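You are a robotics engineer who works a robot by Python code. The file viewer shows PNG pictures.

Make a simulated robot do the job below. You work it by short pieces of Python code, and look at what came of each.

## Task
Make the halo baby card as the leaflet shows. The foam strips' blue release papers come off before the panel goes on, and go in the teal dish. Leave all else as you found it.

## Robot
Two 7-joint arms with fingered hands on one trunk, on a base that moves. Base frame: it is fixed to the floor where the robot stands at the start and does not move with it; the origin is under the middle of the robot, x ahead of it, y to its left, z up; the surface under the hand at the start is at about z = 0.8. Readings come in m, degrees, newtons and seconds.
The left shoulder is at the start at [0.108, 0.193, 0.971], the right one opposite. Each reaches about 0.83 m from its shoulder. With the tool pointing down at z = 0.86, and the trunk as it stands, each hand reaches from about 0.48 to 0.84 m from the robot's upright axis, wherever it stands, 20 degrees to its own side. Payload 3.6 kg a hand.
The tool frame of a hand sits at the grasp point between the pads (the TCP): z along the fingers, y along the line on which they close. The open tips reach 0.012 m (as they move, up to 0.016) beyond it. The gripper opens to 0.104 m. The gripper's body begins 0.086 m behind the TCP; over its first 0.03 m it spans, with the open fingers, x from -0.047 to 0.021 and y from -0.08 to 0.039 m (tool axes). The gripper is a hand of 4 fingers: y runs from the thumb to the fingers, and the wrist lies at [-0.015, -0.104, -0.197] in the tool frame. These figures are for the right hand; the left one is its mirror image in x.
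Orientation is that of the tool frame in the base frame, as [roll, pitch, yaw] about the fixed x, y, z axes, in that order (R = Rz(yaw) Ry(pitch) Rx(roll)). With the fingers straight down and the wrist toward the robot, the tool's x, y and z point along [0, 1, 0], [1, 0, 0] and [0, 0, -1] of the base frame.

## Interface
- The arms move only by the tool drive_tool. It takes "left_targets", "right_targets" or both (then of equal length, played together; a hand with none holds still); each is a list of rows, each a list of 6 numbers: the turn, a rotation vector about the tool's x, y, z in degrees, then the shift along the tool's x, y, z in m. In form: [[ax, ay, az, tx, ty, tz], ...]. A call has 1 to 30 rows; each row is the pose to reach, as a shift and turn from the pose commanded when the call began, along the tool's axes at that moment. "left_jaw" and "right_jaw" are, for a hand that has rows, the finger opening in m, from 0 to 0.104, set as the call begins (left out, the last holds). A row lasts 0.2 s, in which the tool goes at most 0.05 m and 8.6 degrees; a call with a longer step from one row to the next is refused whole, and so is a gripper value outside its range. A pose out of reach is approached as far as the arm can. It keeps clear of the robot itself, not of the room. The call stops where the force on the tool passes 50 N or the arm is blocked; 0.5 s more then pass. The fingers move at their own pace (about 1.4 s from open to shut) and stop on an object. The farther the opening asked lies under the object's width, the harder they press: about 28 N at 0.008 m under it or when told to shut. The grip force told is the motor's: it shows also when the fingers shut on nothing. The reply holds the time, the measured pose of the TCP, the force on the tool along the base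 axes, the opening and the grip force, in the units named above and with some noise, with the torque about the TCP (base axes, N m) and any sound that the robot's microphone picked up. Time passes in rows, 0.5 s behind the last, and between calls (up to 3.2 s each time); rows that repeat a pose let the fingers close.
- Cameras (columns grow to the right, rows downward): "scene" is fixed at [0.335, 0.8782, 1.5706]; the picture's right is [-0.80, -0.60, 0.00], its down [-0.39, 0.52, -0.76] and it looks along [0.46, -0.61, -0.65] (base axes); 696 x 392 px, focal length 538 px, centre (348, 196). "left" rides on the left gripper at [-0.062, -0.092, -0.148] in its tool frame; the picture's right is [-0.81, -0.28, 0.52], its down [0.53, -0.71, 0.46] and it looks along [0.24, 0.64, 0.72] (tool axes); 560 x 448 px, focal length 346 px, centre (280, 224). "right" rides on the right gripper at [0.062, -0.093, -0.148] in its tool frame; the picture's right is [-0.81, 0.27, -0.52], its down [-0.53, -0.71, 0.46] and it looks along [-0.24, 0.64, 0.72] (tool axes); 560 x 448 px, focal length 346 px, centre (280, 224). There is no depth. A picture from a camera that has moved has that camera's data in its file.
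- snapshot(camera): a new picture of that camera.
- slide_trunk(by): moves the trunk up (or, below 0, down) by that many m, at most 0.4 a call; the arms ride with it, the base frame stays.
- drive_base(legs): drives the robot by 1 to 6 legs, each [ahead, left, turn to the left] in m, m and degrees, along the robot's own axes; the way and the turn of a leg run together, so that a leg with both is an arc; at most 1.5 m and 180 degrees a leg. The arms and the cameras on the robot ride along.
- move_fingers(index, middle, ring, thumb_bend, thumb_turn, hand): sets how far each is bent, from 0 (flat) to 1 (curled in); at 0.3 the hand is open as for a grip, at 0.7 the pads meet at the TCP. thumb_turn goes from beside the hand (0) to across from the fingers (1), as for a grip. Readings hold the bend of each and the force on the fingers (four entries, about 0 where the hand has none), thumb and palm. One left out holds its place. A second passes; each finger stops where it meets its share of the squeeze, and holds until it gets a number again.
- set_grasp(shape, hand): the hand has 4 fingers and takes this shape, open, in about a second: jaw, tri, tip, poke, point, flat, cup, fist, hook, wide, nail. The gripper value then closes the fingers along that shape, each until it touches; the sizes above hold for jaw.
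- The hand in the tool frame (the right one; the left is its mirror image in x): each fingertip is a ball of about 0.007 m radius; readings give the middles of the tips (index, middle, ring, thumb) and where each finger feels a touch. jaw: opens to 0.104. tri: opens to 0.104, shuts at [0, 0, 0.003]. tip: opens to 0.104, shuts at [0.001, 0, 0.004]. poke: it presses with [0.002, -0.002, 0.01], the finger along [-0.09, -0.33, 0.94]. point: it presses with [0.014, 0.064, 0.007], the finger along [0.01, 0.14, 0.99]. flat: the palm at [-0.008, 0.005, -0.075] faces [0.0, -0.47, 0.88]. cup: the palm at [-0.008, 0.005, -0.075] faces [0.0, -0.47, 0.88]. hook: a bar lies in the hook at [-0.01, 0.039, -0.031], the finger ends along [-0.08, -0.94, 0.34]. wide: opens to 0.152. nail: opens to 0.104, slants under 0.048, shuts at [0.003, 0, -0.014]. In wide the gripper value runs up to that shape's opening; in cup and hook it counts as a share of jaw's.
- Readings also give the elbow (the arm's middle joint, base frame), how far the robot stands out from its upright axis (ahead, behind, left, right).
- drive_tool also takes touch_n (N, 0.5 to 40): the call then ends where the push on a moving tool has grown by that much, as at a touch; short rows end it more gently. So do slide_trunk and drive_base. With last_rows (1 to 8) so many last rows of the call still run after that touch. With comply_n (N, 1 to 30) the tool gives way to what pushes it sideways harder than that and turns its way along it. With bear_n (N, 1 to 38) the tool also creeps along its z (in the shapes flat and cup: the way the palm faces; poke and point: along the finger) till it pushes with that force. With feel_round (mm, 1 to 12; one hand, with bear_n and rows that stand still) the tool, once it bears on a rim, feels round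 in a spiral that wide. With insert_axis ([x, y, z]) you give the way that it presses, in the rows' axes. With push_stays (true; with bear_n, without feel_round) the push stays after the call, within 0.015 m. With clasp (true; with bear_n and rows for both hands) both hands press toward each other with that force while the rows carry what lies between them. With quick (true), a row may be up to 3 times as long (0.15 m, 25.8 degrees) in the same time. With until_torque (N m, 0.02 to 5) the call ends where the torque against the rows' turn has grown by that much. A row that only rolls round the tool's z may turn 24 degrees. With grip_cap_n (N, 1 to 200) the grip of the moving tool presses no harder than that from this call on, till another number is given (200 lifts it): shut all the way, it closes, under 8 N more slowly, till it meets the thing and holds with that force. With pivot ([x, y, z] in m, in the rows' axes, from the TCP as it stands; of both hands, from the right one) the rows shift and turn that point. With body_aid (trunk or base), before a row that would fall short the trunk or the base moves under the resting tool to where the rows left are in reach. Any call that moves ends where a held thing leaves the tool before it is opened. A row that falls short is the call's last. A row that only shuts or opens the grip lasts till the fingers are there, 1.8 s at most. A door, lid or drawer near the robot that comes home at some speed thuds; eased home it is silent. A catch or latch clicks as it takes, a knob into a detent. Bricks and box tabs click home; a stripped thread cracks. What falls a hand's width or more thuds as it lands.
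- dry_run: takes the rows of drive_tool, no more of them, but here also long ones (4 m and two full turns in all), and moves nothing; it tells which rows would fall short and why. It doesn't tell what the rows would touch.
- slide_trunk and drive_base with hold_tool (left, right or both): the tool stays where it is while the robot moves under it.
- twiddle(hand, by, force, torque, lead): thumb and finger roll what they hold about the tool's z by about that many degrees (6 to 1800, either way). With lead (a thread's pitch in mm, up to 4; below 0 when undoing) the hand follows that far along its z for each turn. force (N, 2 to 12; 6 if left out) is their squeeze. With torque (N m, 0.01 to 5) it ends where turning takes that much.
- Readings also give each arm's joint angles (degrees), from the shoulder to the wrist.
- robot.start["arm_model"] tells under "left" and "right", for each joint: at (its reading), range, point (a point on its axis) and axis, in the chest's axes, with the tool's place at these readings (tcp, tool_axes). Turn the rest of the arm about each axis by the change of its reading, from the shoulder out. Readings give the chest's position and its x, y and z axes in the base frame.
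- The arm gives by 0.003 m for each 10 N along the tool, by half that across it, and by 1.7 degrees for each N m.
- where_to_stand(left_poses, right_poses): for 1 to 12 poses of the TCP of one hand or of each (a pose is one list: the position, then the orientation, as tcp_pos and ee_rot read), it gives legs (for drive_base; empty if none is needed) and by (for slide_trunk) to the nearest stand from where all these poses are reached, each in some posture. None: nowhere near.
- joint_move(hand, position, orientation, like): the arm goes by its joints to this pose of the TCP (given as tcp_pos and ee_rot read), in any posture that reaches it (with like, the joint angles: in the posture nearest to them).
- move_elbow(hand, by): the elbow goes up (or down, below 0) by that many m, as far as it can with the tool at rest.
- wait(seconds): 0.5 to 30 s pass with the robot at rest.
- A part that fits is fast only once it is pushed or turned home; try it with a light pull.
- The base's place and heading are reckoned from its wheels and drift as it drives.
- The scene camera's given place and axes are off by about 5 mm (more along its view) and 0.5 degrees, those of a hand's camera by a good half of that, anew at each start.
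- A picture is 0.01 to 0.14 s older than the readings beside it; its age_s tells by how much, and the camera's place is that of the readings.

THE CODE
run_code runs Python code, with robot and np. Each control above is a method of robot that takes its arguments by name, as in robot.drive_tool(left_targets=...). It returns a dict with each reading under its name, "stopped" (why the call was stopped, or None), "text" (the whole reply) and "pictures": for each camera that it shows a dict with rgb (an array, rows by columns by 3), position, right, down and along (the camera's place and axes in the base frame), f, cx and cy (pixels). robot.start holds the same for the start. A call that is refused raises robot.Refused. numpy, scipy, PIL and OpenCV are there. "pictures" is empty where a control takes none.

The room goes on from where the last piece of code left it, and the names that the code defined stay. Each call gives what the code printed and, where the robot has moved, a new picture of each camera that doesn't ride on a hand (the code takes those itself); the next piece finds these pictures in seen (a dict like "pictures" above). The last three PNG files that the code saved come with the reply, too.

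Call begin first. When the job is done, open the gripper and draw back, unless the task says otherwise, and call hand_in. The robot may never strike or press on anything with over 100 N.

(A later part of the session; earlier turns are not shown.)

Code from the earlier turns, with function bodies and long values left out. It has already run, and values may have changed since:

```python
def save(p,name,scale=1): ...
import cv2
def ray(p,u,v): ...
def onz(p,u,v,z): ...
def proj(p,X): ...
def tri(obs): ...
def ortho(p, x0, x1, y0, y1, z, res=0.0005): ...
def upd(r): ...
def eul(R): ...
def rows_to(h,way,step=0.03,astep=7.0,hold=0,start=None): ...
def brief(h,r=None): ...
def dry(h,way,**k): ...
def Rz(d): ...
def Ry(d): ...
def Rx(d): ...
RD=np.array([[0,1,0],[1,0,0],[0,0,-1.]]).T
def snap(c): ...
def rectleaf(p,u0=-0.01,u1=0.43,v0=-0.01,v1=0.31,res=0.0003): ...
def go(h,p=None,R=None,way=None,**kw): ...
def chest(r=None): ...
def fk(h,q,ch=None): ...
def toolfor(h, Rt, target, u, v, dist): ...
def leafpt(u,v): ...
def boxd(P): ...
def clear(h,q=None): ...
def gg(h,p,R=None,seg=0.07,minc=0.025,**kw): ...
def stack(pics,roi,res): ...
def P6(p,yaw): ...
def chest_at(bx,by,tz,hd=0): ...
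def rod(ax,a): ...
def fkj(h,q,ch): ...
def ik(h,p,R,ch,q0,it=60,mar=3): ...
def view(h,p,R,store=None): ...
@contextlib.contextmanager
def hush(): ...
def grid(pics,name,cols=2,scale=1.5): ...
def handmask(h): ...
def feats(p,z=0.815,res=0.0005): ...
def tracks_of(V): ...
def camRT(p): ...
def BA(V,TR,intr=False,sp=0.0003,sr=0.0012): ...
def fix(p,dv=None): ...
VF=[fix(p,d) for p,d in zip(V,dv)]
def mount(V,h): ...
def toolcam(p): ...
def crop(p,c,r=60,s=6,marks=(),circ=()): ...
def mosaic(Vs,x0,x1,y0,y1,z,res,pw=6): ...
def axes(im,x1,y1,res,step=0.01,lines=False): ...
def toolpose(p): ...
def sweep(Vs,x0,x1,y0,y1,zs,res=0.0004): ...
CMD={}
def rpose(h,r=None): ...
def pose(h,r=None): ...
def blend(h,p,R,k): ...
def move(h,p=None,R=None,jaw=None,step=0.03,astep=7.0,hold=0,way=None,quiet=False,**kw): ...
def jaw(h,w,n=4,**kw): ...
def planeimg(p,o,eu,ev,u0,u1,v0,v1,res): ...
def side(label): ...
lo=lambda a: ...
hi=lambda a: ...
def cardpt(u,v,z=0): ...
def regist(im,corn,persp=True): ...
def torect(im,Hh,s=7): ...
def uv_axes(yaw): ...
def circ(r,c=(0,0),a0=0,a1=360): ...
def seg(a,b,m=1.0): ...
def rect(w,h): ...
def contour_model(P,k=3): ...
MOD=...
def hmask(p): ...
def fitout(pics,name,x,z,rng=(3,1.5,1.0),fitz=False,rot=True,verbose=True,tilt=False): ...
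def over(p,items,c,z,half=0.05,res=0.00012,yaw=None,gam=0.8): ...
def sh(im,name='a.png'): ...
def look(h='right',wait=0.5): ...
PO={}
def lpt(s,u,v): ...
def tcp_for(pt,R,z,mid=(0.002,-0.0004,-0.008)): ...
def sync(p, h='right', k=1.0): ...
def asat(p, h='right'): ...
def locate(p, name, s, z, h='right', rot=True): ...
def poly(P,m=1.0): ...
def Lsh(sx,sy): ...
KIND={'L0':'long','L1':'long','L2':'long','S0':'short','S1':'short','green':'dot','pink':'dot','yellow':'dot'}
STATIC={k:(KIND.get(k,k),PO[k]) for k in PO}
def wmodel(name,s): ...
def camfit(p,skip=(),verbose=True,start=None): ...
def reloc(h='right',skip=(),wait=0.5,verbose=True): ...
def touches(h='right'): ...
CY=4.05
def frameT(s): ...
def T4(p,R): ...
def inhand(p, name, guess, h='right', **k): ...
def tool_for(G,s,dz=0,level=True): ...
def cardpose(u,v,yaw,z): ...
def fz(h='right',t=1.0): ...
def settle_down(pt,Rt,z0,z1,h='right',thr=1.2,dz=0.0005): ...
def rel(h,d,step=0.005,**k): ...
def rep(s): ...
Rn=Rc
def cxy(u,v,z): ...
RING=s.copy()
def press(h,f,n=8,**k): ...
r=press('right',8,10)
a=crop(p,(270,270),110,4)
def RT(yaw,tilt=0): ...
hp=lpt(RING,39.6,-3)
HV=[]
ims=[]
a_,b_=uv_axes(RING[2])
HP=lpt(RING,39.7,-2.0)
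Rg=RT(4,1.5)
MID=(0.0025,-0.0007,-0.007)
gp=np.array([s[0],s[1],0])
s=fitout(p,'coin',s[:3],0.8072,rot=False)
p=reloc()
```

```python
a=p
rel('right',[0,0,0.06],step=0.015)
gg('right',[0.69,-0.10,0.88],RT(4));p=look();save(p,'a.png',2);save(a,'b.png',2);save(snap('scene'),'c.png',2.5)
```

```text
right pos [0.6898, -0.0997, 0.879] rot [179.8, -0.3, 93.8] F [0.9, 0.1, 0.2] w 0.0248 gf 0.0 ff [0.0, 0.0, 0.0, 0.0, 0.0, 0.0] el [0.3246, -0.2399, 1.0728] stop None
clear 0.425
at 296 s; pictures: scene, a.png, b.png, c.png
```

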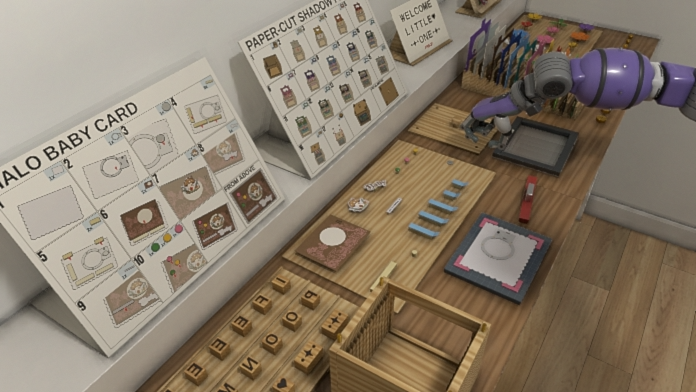

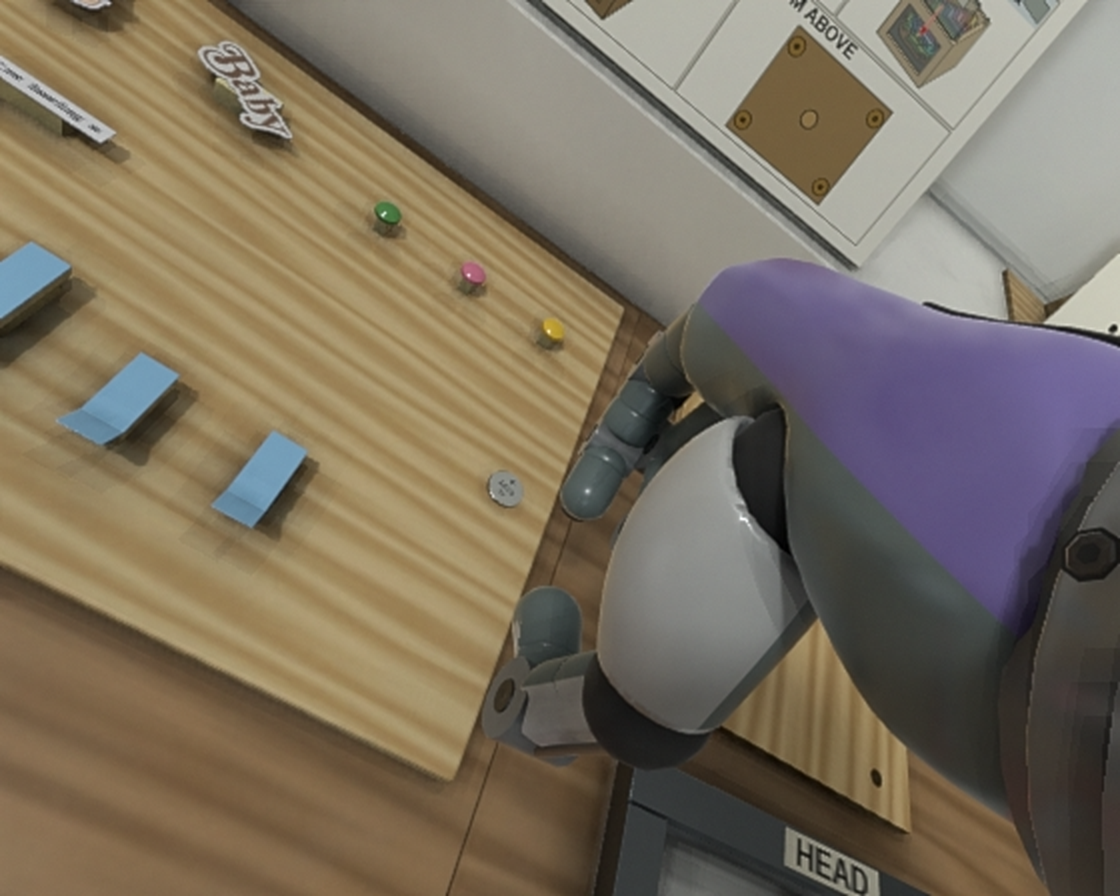

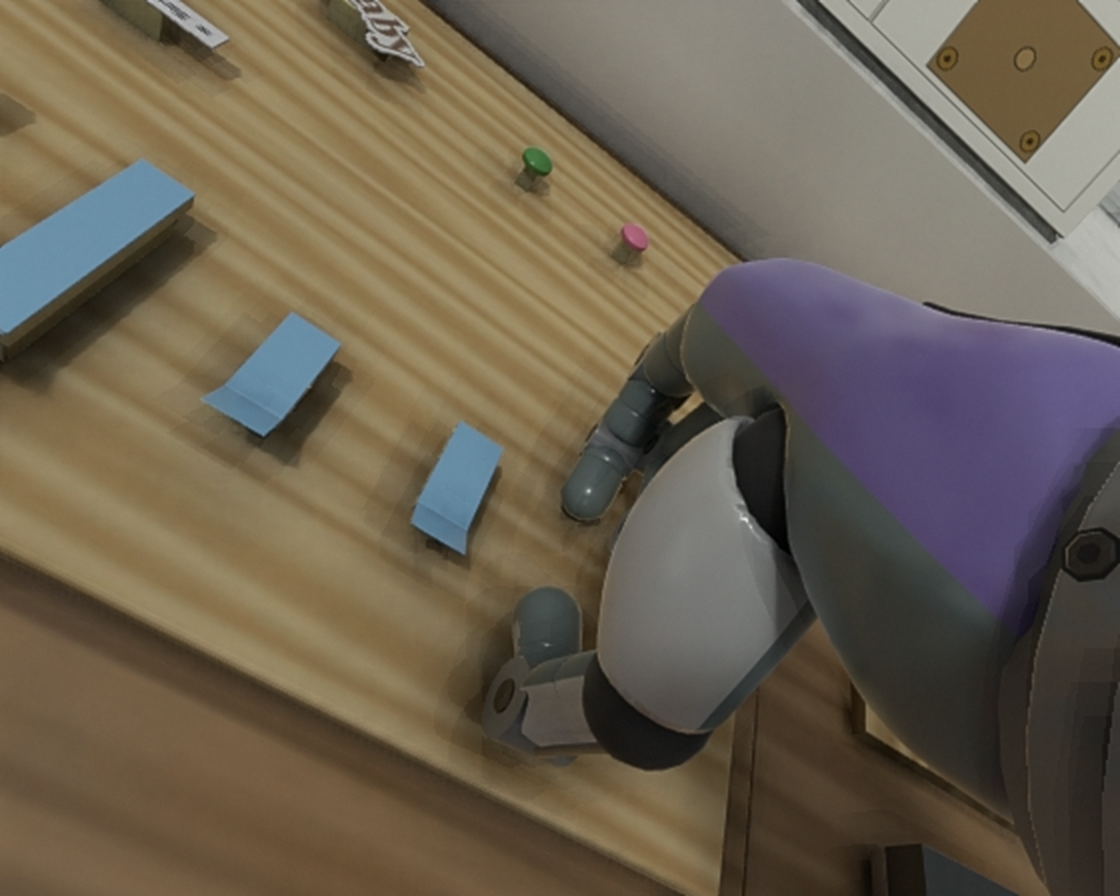

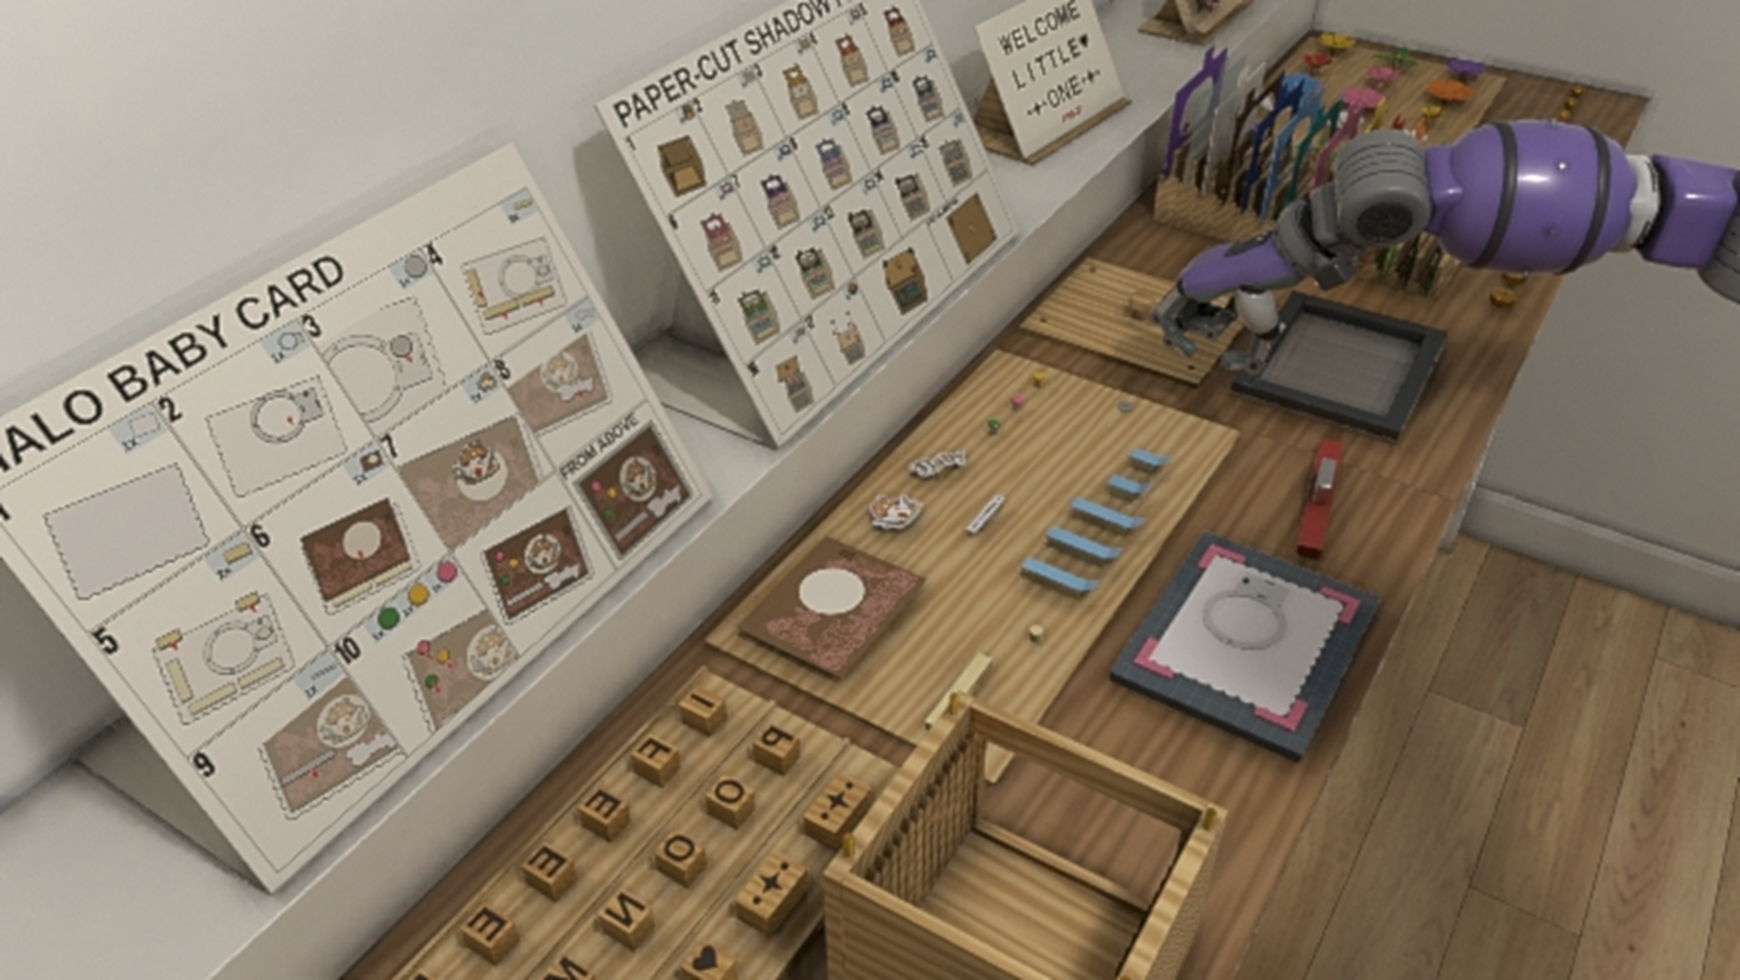

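```python
del STATIC['coin']
p=camfit(p);c=onz(p,506/2,488/2,0.8072);print(c)
s=fitout(p,'coin',[c[0],c[1],4],0.8072,rot=False);gp=np.array([s[0],s[1],0])
gg('right',tcp_for(gp,Rg,0.84,MID),Rg,seg=0.12)
move('right',tcp_for(gp,Rg,0.812,MID),Rg,step=0.012,quiet=True);p=reloc()
s=fitout(p,'coin',s[:3],0.8072,rot=False);gp=np.array([s[0],s[1],0]);a=over(p,[('coin',s)],s,0.8072,half=0.03,res=0.00008)
move('right',tcp_for(gp,Rg,0.8025,MID),Rg,step=0.004,quiet=True);p=reloc();s=fitout(p,'coin',s[:3],0.8072,rot=False);gp=np.array([s[0],s[1],0])
move('right',tcp_for(gp,Rg,0.8005,MID),Rg,step=0.002,quiet=True);p=reloc();touches();s=fitout(p,'coin',s[:3],0.8072,rot=False)
pc,Rc=pose('right');print('coin in tool',Rc.T@(np.array([s[0],s[1],0.8072])-pc))
grid([a,over(p,[('coin',s)],s,0.8072,half=0.03,res=0.00008)],'a.png',2,1)
```

```text
camfit n 410 d [-0.18 -0.08  0.09  0.92  0.18 -0.54] sd [0.23 0.27 0.33] tool [ 0.6898 -0.0992  0.8795] cmd [ 0.6899 -0.0999  0.8797]
[ 0.761  -0.0939  0.8072]
fit coin [ 0.7612 -0.0941  4.      0.8072] n 50 med 0.24
right pos [0.7608, -0.0954, 0.8383] rot [178.9, -0.1, 94.1] F [-0.5, 1.2, -0.5] w 0.0248 gf 0.1 ff [0.0, 0.1, 0.1, 0.0, 0.0, 0.0] el [0.3753, -0.1972, 1.0585] stop None
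clear 0.425
camfit n 163 d [-0.23 -0.28  0.65  0.19 -0.62 -0.17] sd [0.24 0.2  0.37] tool [ 0.7613 -0.0968  0.8111] cmd [ 0.7619 -0.0967  0.8117]
fit coin [ 0.7606 -0.094   4.      0.8072] n 30 med 0.15
camfit n 163 d [-0.14 -0.33 -0.06 -0.22  0.13  0.74] sd [0.22 0.19 0.36] tool [ 0.7628 -0.0958  0.8034] cmd [ 0.7616 -0.0964  0.8025]
fit coin [ 0.7608 -0.094   4.      0.8072] n 32 med 0.15
camfit n 166 d [-0.19 -0.37  0.33  0.36  0.18  0.38] sd [0.23 0.18 0.35] tool [ 0.7623 -0.0956  0.8002] cmd [ 0.7618 -0.0964  0.8005]
w 0.0248 gf 0.0 ff [0.0, 0.0, 0.0, 0.0, 0.1, 0.0] touch None tips [[0.004, 0.019, -0.0145], [0.0022, -0.0199, -0.0154]] F [-0.1, 0.0, -0.1] None
fit coin [ 0.7608 -0.094   4.      0.8072] n 37 med 0.16
coin in tool [ 0.0017 -0.0012 -0.0071]
at 302 s; pictures: scene, a.png
```

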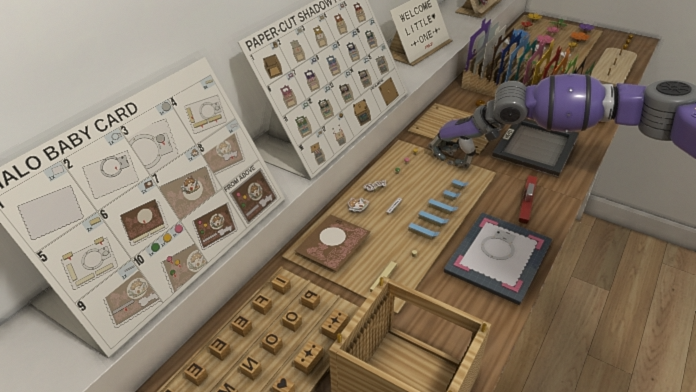

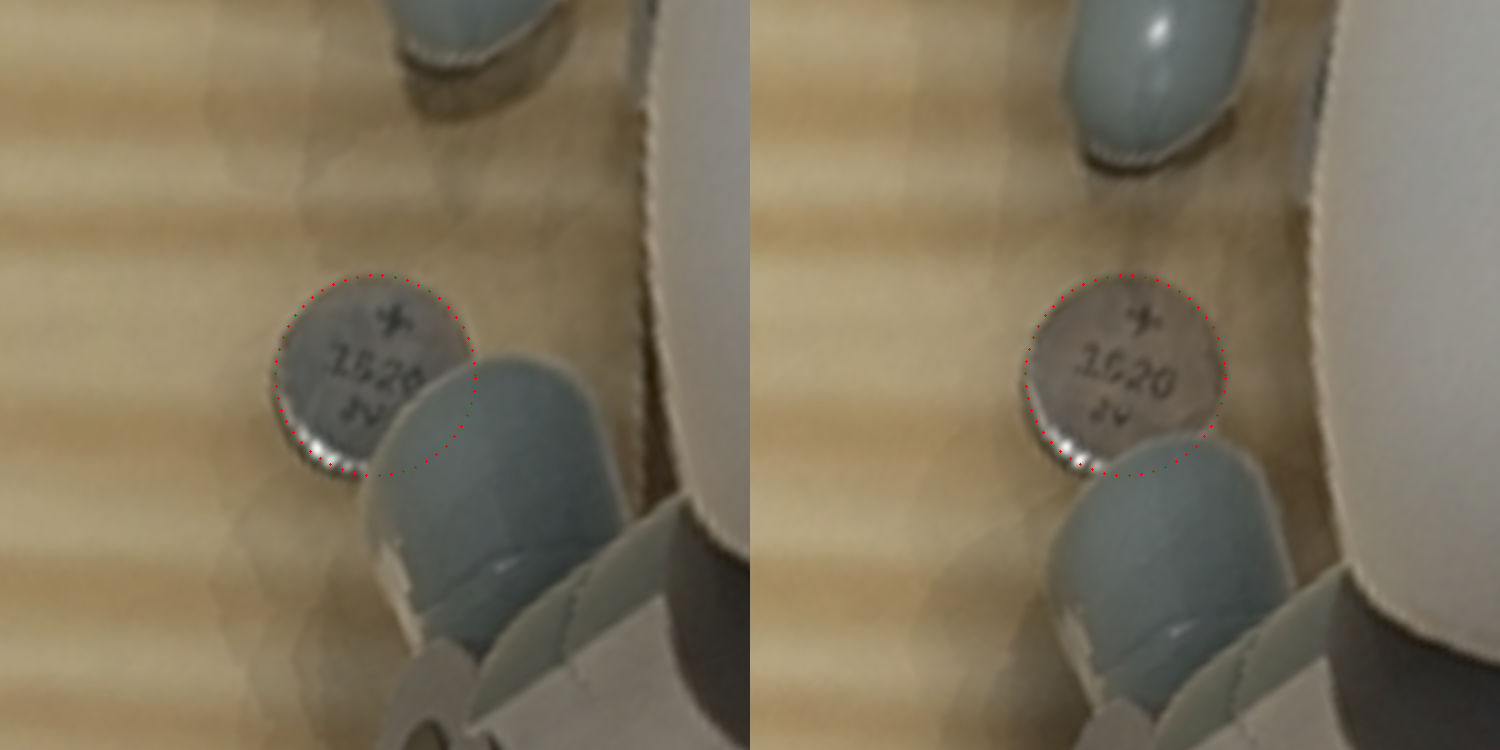

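```python
pc,Rc=pose('right');rel('right',Rc@[-0.0011,-0.0004,0])
r=press('right',3,5)
r=upd(robot.drive_tool(right_targets=[[0]*6]*10,right_jaw=0.0,grip_cap_n=5,bear_n=3));CMD.pop('right',None);touches()
p=look(wait=0);a=crop(p,(270,280),60,7)
rel('right',[0,0,0.024],step=0.008);touches()
p=look();grid([a,crop(p,(270,280),60,7)],'a.png',2,1)
```

```text
w 0.0248 gf 0.0 ff [1.1, 0.0, 0.1, 0.0, 2.4, 0.0] touch [[0.0057, 0.0155, -0.0064], None, None, [-0.0002, -0.0213, -0.0075]] tips [[0.004, 0.019, -0.0145], [0.0022, -0.0199, -0.0154]] F [-0.5, -1.0, 3.6] None
[0.7614, -0.0971, 0.8002] []
w 0.0092 gf 5.2 ff [6.0, 0.0, 0.0, 0.0, 5.2, 0.0] touch [[0.0051, 0.0072, -0.0072], None, None, [0.0038, -0.01, -0.0072]] tips [[0.0039, 0.0108, -0.0128], [0.0034, -0.0142, -0.0155]] F [-0.7, 1.4, 3.6] None
w 0.0091 gf 3.4 ff [3.2, 0.1, 0.1, 0.1, 3.3, 0.0] touch [[0.0052, 0.0056, -0.0074], None, None, [0.0039, -0.0093, -0.0071]] tips [[0.0029, 0.0118, -0.0131], [0.0034, -0.0142, -0.0155]] F [0.5, -0.4, -0.8] None
at 307 s; pictures: scene, a.png
```

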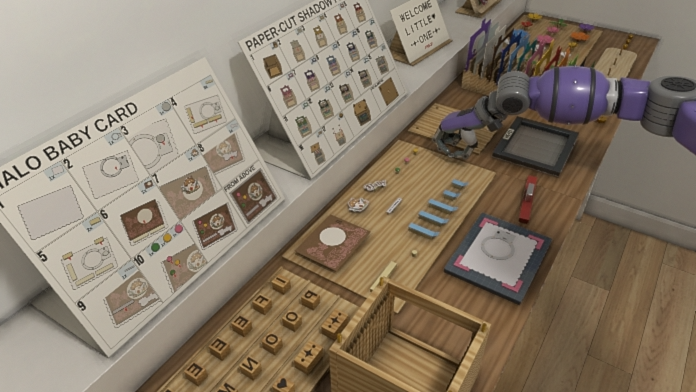

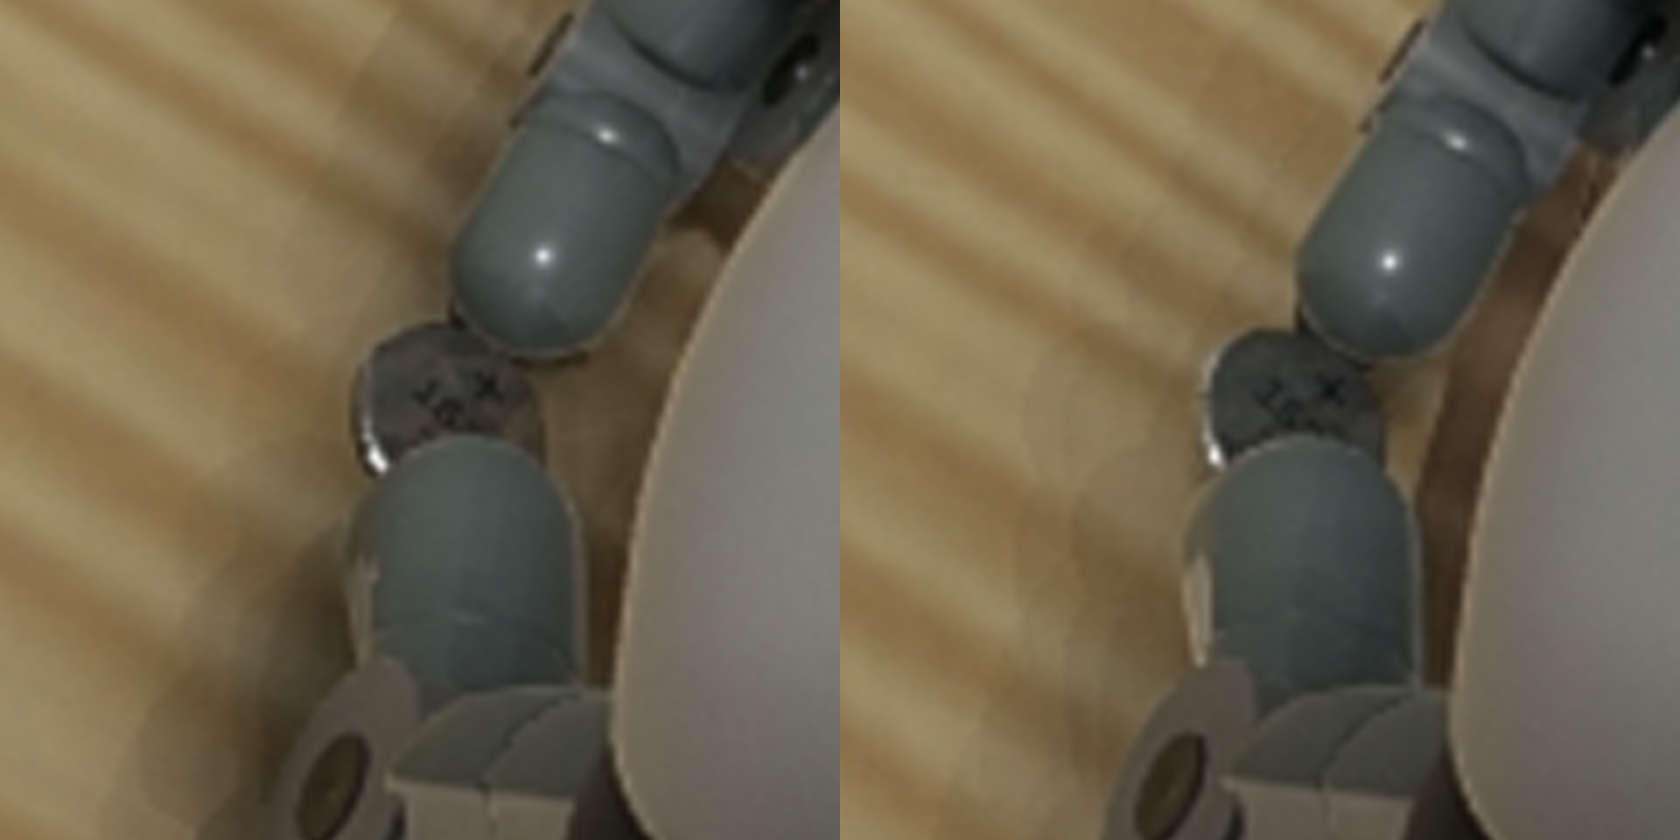

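```python
def Gflat(x,y,z,R=None):
    # a level part at tool point x,y,z
    R=pose('right')[1] if R is None else R;yaw=np.degrees(np.arctan2(R[1,1],R[0,1]));a,b=uv_axes(yaw)
    return T4([x,y,z],R.T@np.stack([a,b,[0,0,1]],1))
Gc,s=inhand(p,'coin',Gflat(0.0045,-0.0017,-0.0083),rot=False,rng=(2,1,0.8));print(Gc[:3,3]);a=over(asat(p),[('coin',s)],s,s[3],half=0.02,res=0.00005)
Rp=RT(CY+28,1.5)
def tcp_held(pt,R,G): return np.array(pt)-R@G[:3,3]
rel('right',[0,0,0.03],step=0.01)
gg('right',tcp_held(HP+[0,0,0.05],Rp,Gc),Rp,seg=0.12,step=0.02)
move('right',tcp_held(HP+[0,0,0.009],Rp,Gc),Rp,step=0.008,quiet=True);p=reloc();touches()
Gc2,s=inhand(p,'coin',Gc,rot=False,rng=(2,1,0.8));print(Gc2[:3,3])
MOD['clips']=np.vstack([rect(2,8)+[-9.4,0,0,0],rect(2,8)+[9.4,0,0,0]]);HS=np.array([HP[0],HP[1],RING[2],0.8148])
grid([a,over(p,[('clips',HS),('coin',HS)],HS,0.8148,half=0.02,res=0.00005,gam=0.6)],'a.png',2,1)
```

```text
fit coin [ 0.7596 -0.0944  4.      0.8328] n 18 med 0.21
[ 0.003  -0.0016 -0.0083]
right pos [0.549, 0.0668, 0.8554] rot [178.6, -0.2, 121.8] F [0.0, -0.4, -1.5] w 0.0092 gf 2.8 ff [3.1, 0.0, 0.0, 0.1, 3.0, 0.1] el [0.3062, -0.2463, 1.0604] stop None
clear 0.283
camfit n 1466 d [-0.13 -0.71 -3.04 -0.42  0.5  -1.07] sd [0.09 0.15 0.13] tool [0.5497 0.0662 0.8137] cmd [0.5493 0.0665 0.8136]
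w 0.0092 gf 3.5 ff [3.1, 0.0, 0.0, 0.0, 3.1, 0.0] touch [[0.0031, 0.0063, -0.0077], None, None, [0.0044, -0.0092, -0.0069]] tips [[0.0029, 0.0118, -0.0131], [0.0034, -0.0142, -0.0155]] F [-0.5, 0.0, 0.0] None
fit coin [ 0.5442  0.0677 31.889   0.822 ] n 15 med 0.27
[ 0.0042 -0.0036 -0.0083]
at 314 s; pictures: scene, a.png
```

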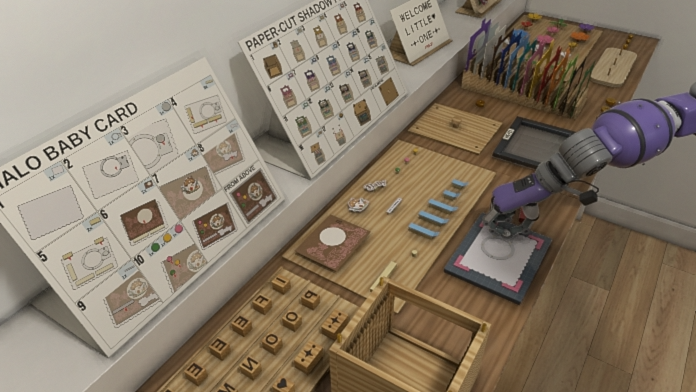

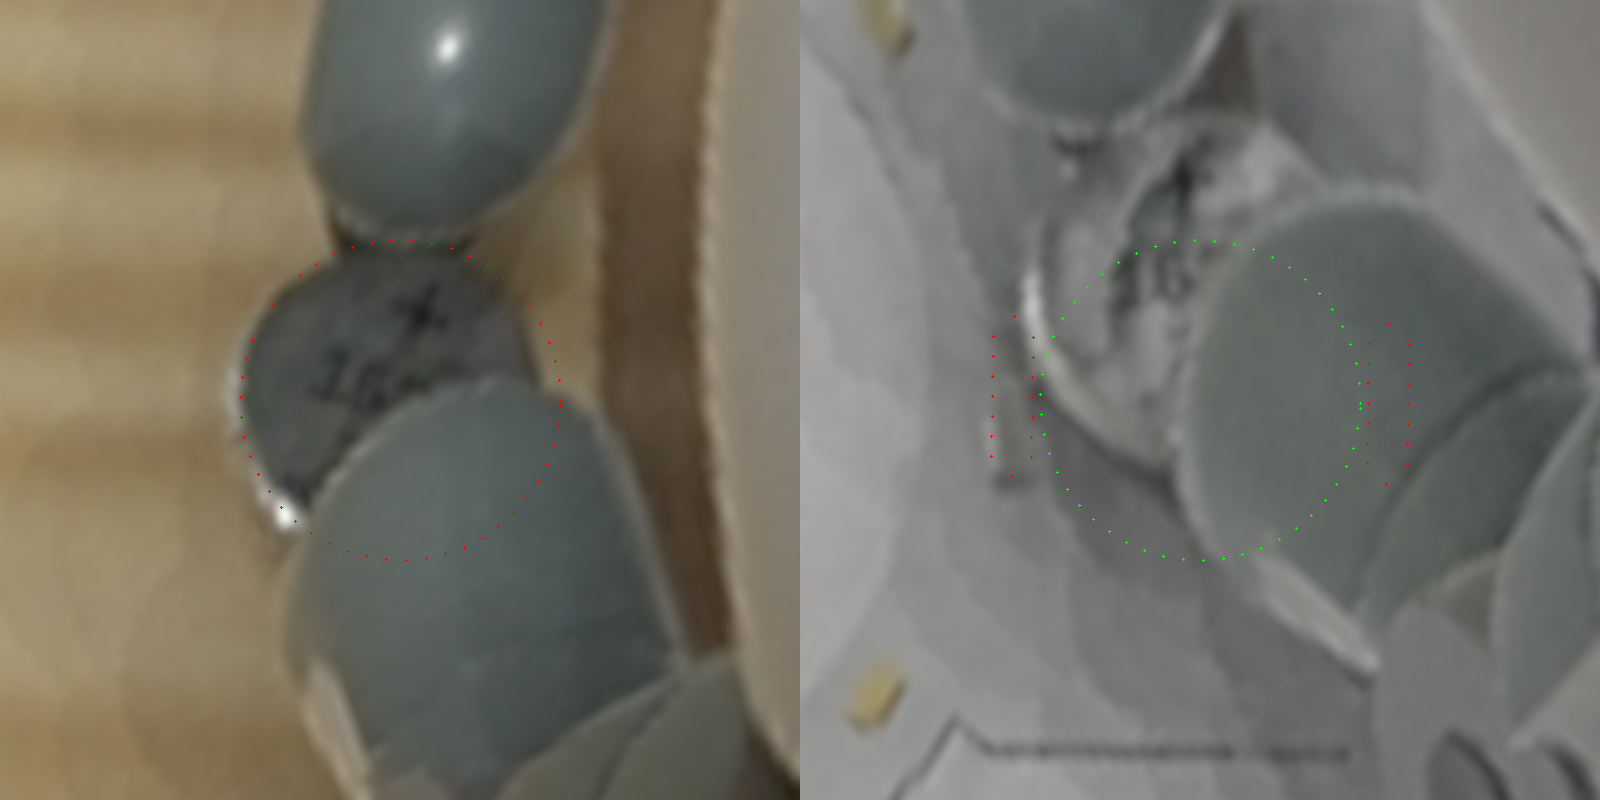

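```python
pc,Rc=pose('right');a_,b_=uv_axes(RING[2])
tgt=pc+a_*0.0008-b_*0.0004
move('right',[tgt[0],tgt[1],0.8100],Rc,step=0.002,quiet=True);p=reloc();touches();a=over(p,[('clips',HS),('coin',HS)],HS,0.8148,half=0.02,res=0.00005,gam=0.6)
print(tgt)
sh(a)
```

```text
camfit n 1436 d [ 0.03 -2.26  0.62 -1.13  0.21  0.51] sd [0.09 0.16 0.13] tool [0.549  0.0656 0.8101] cmd [0.5493 0.0654 0.81  ]
w 0.0092 gf 2.9 ff [3.1, 0.0, 0.0, 0.1, 3.1, 0.0] touch [[0.0042, 0.0056, -0.007], None, None, [0.0043, -0.0088, -0.0075]] tips [[0.0029, 0.0118, -0.0131], [0.0034, -0.0142, -0.0155]] F [-0.5, 0.2, 0.6] None
[0.5493 0.0654 0.8137]
at 316 s; pictures: scene, a.png
```

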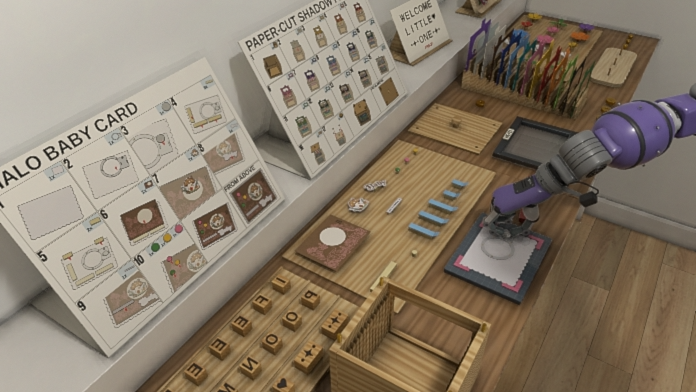

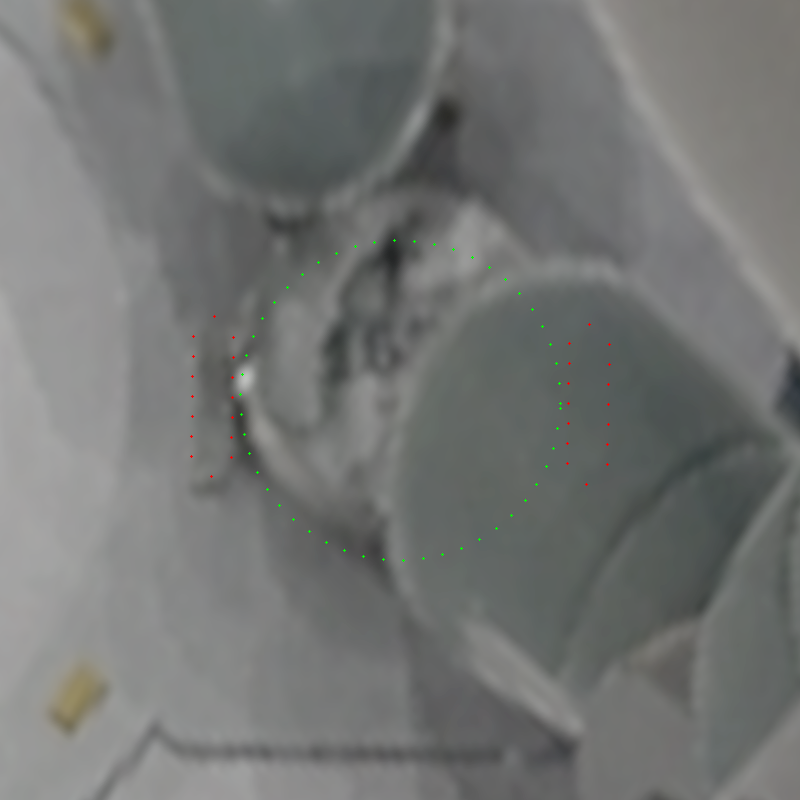

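```python
def extra(r): return [l for l in r['text'].split('\n') if not (l.startswith('left_') or l.startswith('right_') or l.split(':')[0] in ('clock','trunk travel left (down, up)','robot x, y, heading','stands out','chest position','chest axes'))]
pc,Rc=pose('right');tgt=pc+a_*0.0001
for z in [0.8090,0.8082,0.8075,0.807]:
    r=move('right',[tgt[0],tgt[1],z],Rc,quiet=True);touches();print(extra(r))
p=reloc();sh(over(p,[('clips',HS),('coin',HS)],HS,0.8153,half=0.02,res=0.00005,gam=0.6))
```

```text
w 0.0092 gf 3.6 ff [3.1, 0.1, 0.0, 0.1, 3.1, 0.1] touch [[0.004, 0.0061, -0.0074], None, None, [0.0046, -0.0082, -0.0069]] tips [[0.0029, 0.0118, -0.0131], [0.0034, -0.0142, -0.0155]] F [0.2, -0.1, -0.4] None
["right joints allow a turn about the tool's z of: [130.0, -200.0]"]
w 0.0092 gf 2.8 ff [3.7, 0.1, 0.0, 0.0, 3.3, 0.0] touch [[0.0031, 0.0072, -0.0064], None, None, [0.0044, -0.0083, -0.0059]] tips [[0.0029, 0.0118, -0.0131], [0.0034, -0.0142, -0.0155]] F [-1.0, -0.1, 0.1] None
["right joints allow a turn about the tool's z of: [130.0, -200.0]"]
w 0.0096 gf 3.2 ff [5.0, 0.0, 0.0, 0.1, 3.5, 0.0] touch [[0.0018, 0.0075, -0.0067], None, None, [0.0039, -0.0092, -0.0075]] tips [[0.0032, 0.0109, -0.0144], [0.0034, -0.0145, -0.0146]] F [-0.8, 0.1, 2.3] None
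["right joints allow a turn about the tool's z of: [130.0, -200.0]"]
w 0.0097 gf 2.6 ff [5.8, 0.0, 0.0, 0.0, 3.8, 0.0] touch [[0.0018, 0.0082, -0.0084], None, None, [0.0038, -0.0093, -0.0073]] tips [[0.0032, 0.0109, -0.0144], [0.0034, -0.0145, -0.0146]] F [-0.2, 0.1, 0.9] None
["right joints allow a turn about the tool's z of: [130.0, -200.0]"]
camfit n 1436 d [-0.23 -0.82 -1.79 -0.68 -0.47  0.18] sd [0.09 0.16 0.13] tool [0.5493 0.0657 0.8077] cmd [0.549  0.0655 0.807 ]
at 318 s; pictures: scene, a.png
```

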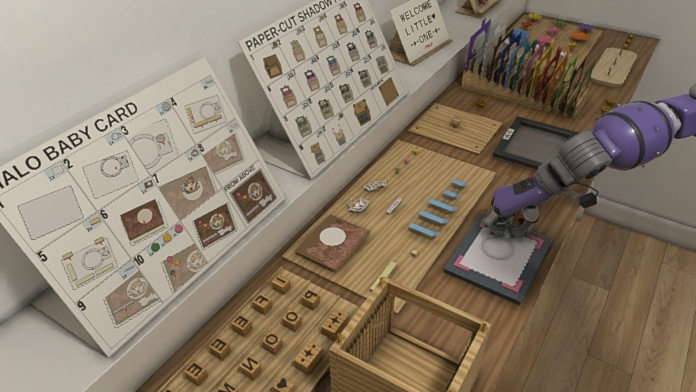

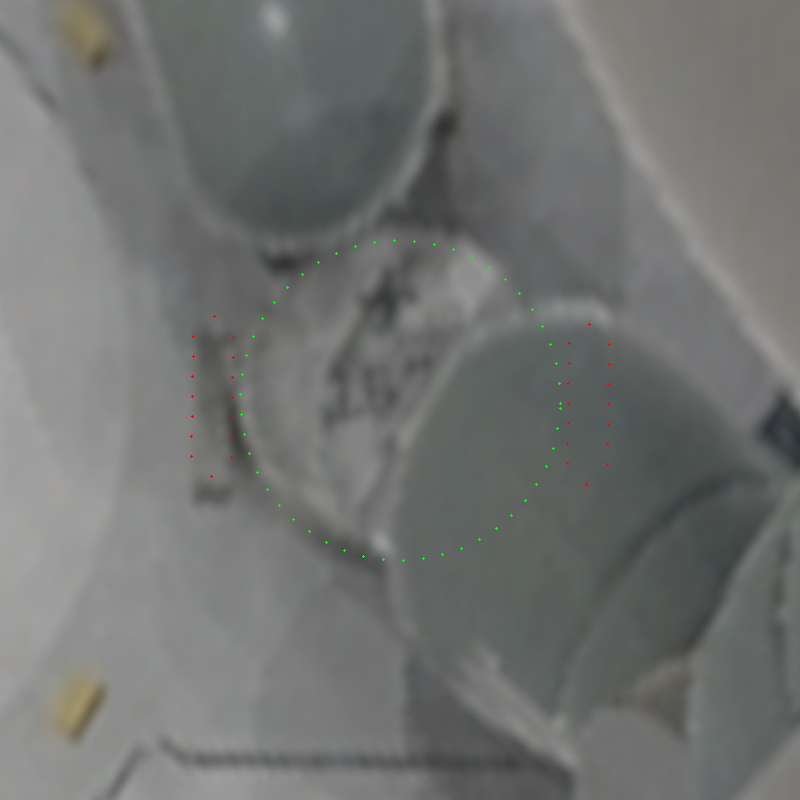

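```python
rel('right',[0,0,0.0002])
r=jaw('right',0.0165,n=6);touches();print(extra(r))
rel('right',[0,0,0.012],step=0.004)
HV=[]
with hush():
  for yaw,off in [(32,(0.02,-0.035)),(80,(0.04,-0.005))]:
    if gg('right',HP+[off[0],off[1],0.03],RT(yaw),seg=0.1): HV.append(reloc())
s=fitout(HV,'coin',HS[:3],0.8153,rot=False,rng=(1.5,1),fitz=True);print(rep(s),rep(HS))
grid([over(p,[('clips',HS),('coin',HS)],HS,0.8153,half=0.02,res=0.00005,gam=0.7) for p in HV],'a.png',2,1)
```

```text
w 0.0168 gf 0.1 ff [1.9, 0.0, 0.0, 0.0, 1.9, 0.1] touch [[0.0037, 0.0119, -0.007], None, None, [-0.0009, -0.0163, -0.0063]] tips [[0.0032, 0.015, -0.0137], [0.0031, -0.019, -0.015]] F [-0.6, 0.9, 2.7] None
["right joints allow a turn about the tool's z of: [130.0, -200.0]", 'heard: snap']
fit coin [0.5459 0.0679 2.96   0.8153] n 100 med 0.34
u 49.9 v 4.9 yaw -1.1 u 49.9 v 4.9 yaw -1.1
at 326 s; pictures: scene, a.png
```

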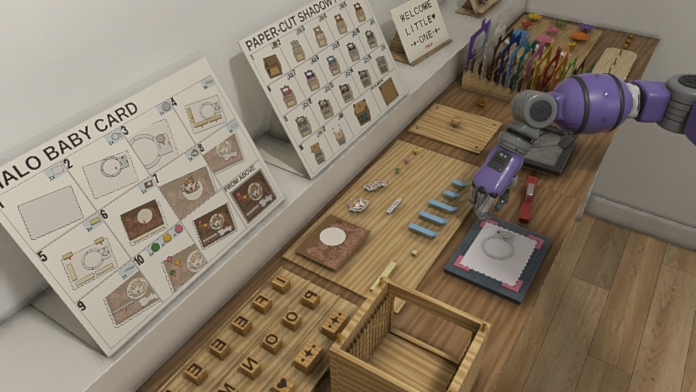

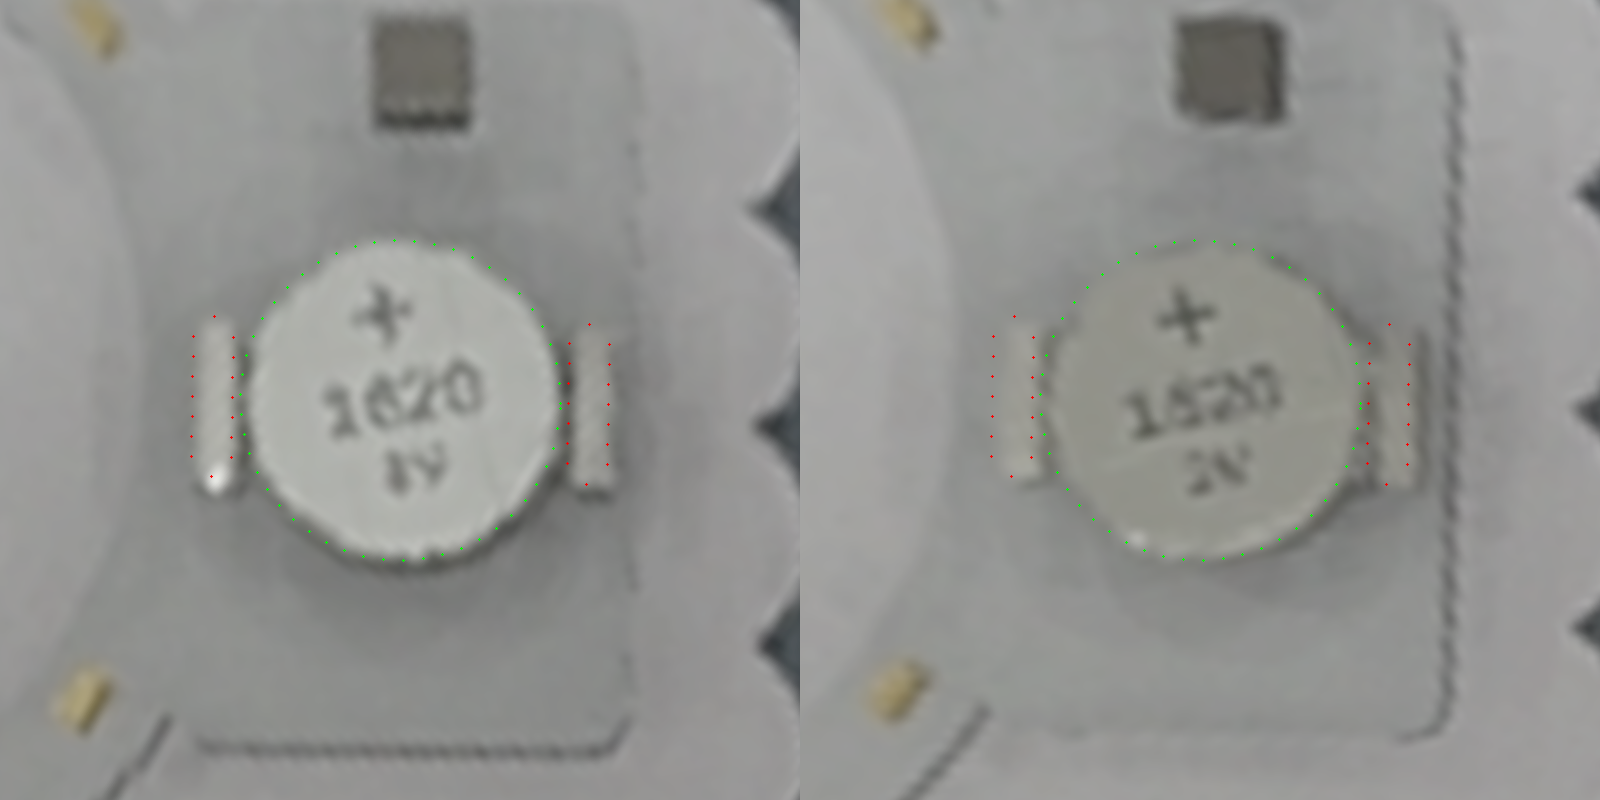

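```python
STATIC['coin']=('coin',np.array([s[0],s[1],4,0.8153]))
jaw('right',0.002,n=5)
gg('right',tcp_for(HP,Rp,0.825,(0.0035,-0.001,-0.007)),Rp);p=reloc()
move('right',tcp_for(HP,Rp,0.8105,(0.0035,-0.001,-0.007)),Rp,step=0.004,quiet=True)
r=press('right',8,8);print(extra(r))
rel('right',[0,0,0.04],step=0.01);jaw('right',0.02)
# side views of the tabs
TV=[]
with hush():
  for pp,R_0 in [([0.715,0.075,0.86],RT(94)),([0.70,-0.0,0.86],RT(80))]:
    if gg('right',pp,R_0,seg=0.12): TV.append(reloc(verbose=False))
for k in ['L0','L1','L2','S0']: s=fitout(TV,KIND[k],PO[k][:3],0.8197);print(k,(s-PO[k]).round(4))
grid(TV,'a.png',2,1.6)
s=PO['L1'];a_,b_=uv_axes(s[2]);ims=[]
for p in [TV[0],TV[1],VF[2]]:
    o=np.array([s[0],s[1],0.8197])+a_*0.00635
    im=planeimg(p,o,b_,[0,0,-1],-0.045,-0.015,-0.015,0.015,0.00005)
    for u in range(-45,-14,5):
        for v in range(-15,16,5): cv2.drawMarker(im,(int((u+45)/0.05),int((v+15)/0.05)),(255,0,0),cv2.MARKER_CROSS,6,1)
    ims.append(im)
grid(ims,'b.png',3,1)
```

```text
right pos [0.5473, 0.064, 0.8251] rot [178.5, 0.1, 122.3] F [-1.1, -0.3, 0.4] w 0.0001 gf 5.4 ff [0.0, 0.0, 0.0, 0.1, 0.0, 0.1] el [0.3093, -0.2459, 1.0456] stop None
clear 0.284
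camfit n 1538 d [-1.46 -0.3  -2.18  0.06  0.92 -0.11] sd [0.1  0.17 0.16] tool [0.5486 0.0649 0.8245] cmd [0.5488 0.0656 0.825 ]
w 0.0001 gf 5.1 ff [0.0, 0.0, 0.0, 0.0, 0.1, 0.0] touch None tips [[0.0038, 0.0028, -0.0158], [0.0029, -0.0083, -0.0163]] F [-1.5, -1.3, 8.8] None
[0.5496, 0.0658, 0.8068] []
["right joints allow a turn about the tool's z of: [130.0, -200.0]"]
fit long [0.6897 0.1582 4.0584 0.8197] n 233 med 0.26
L0 [ 0.0001  0.0001 -0.1315 -0.    ]
fit long [0.6927 0.1134 4.1784 0.8197] n 234 med 0.25
L1 [ 0.      0.0001  0.0556 -0.0001]
fit long [0.6988 0.0688 4.0927 0.8197] n 193 med 0.19
L2 [ 0.0028  0.0003 -0.0118  0.    ]
fit short [0.6996 0.0238 4.1055 0.8197] n 113 med 0.17
S0 [-0.0002  0.0001  0.0768  0.    ]
at 346 s; pictures: scene, a.png, b.png
```

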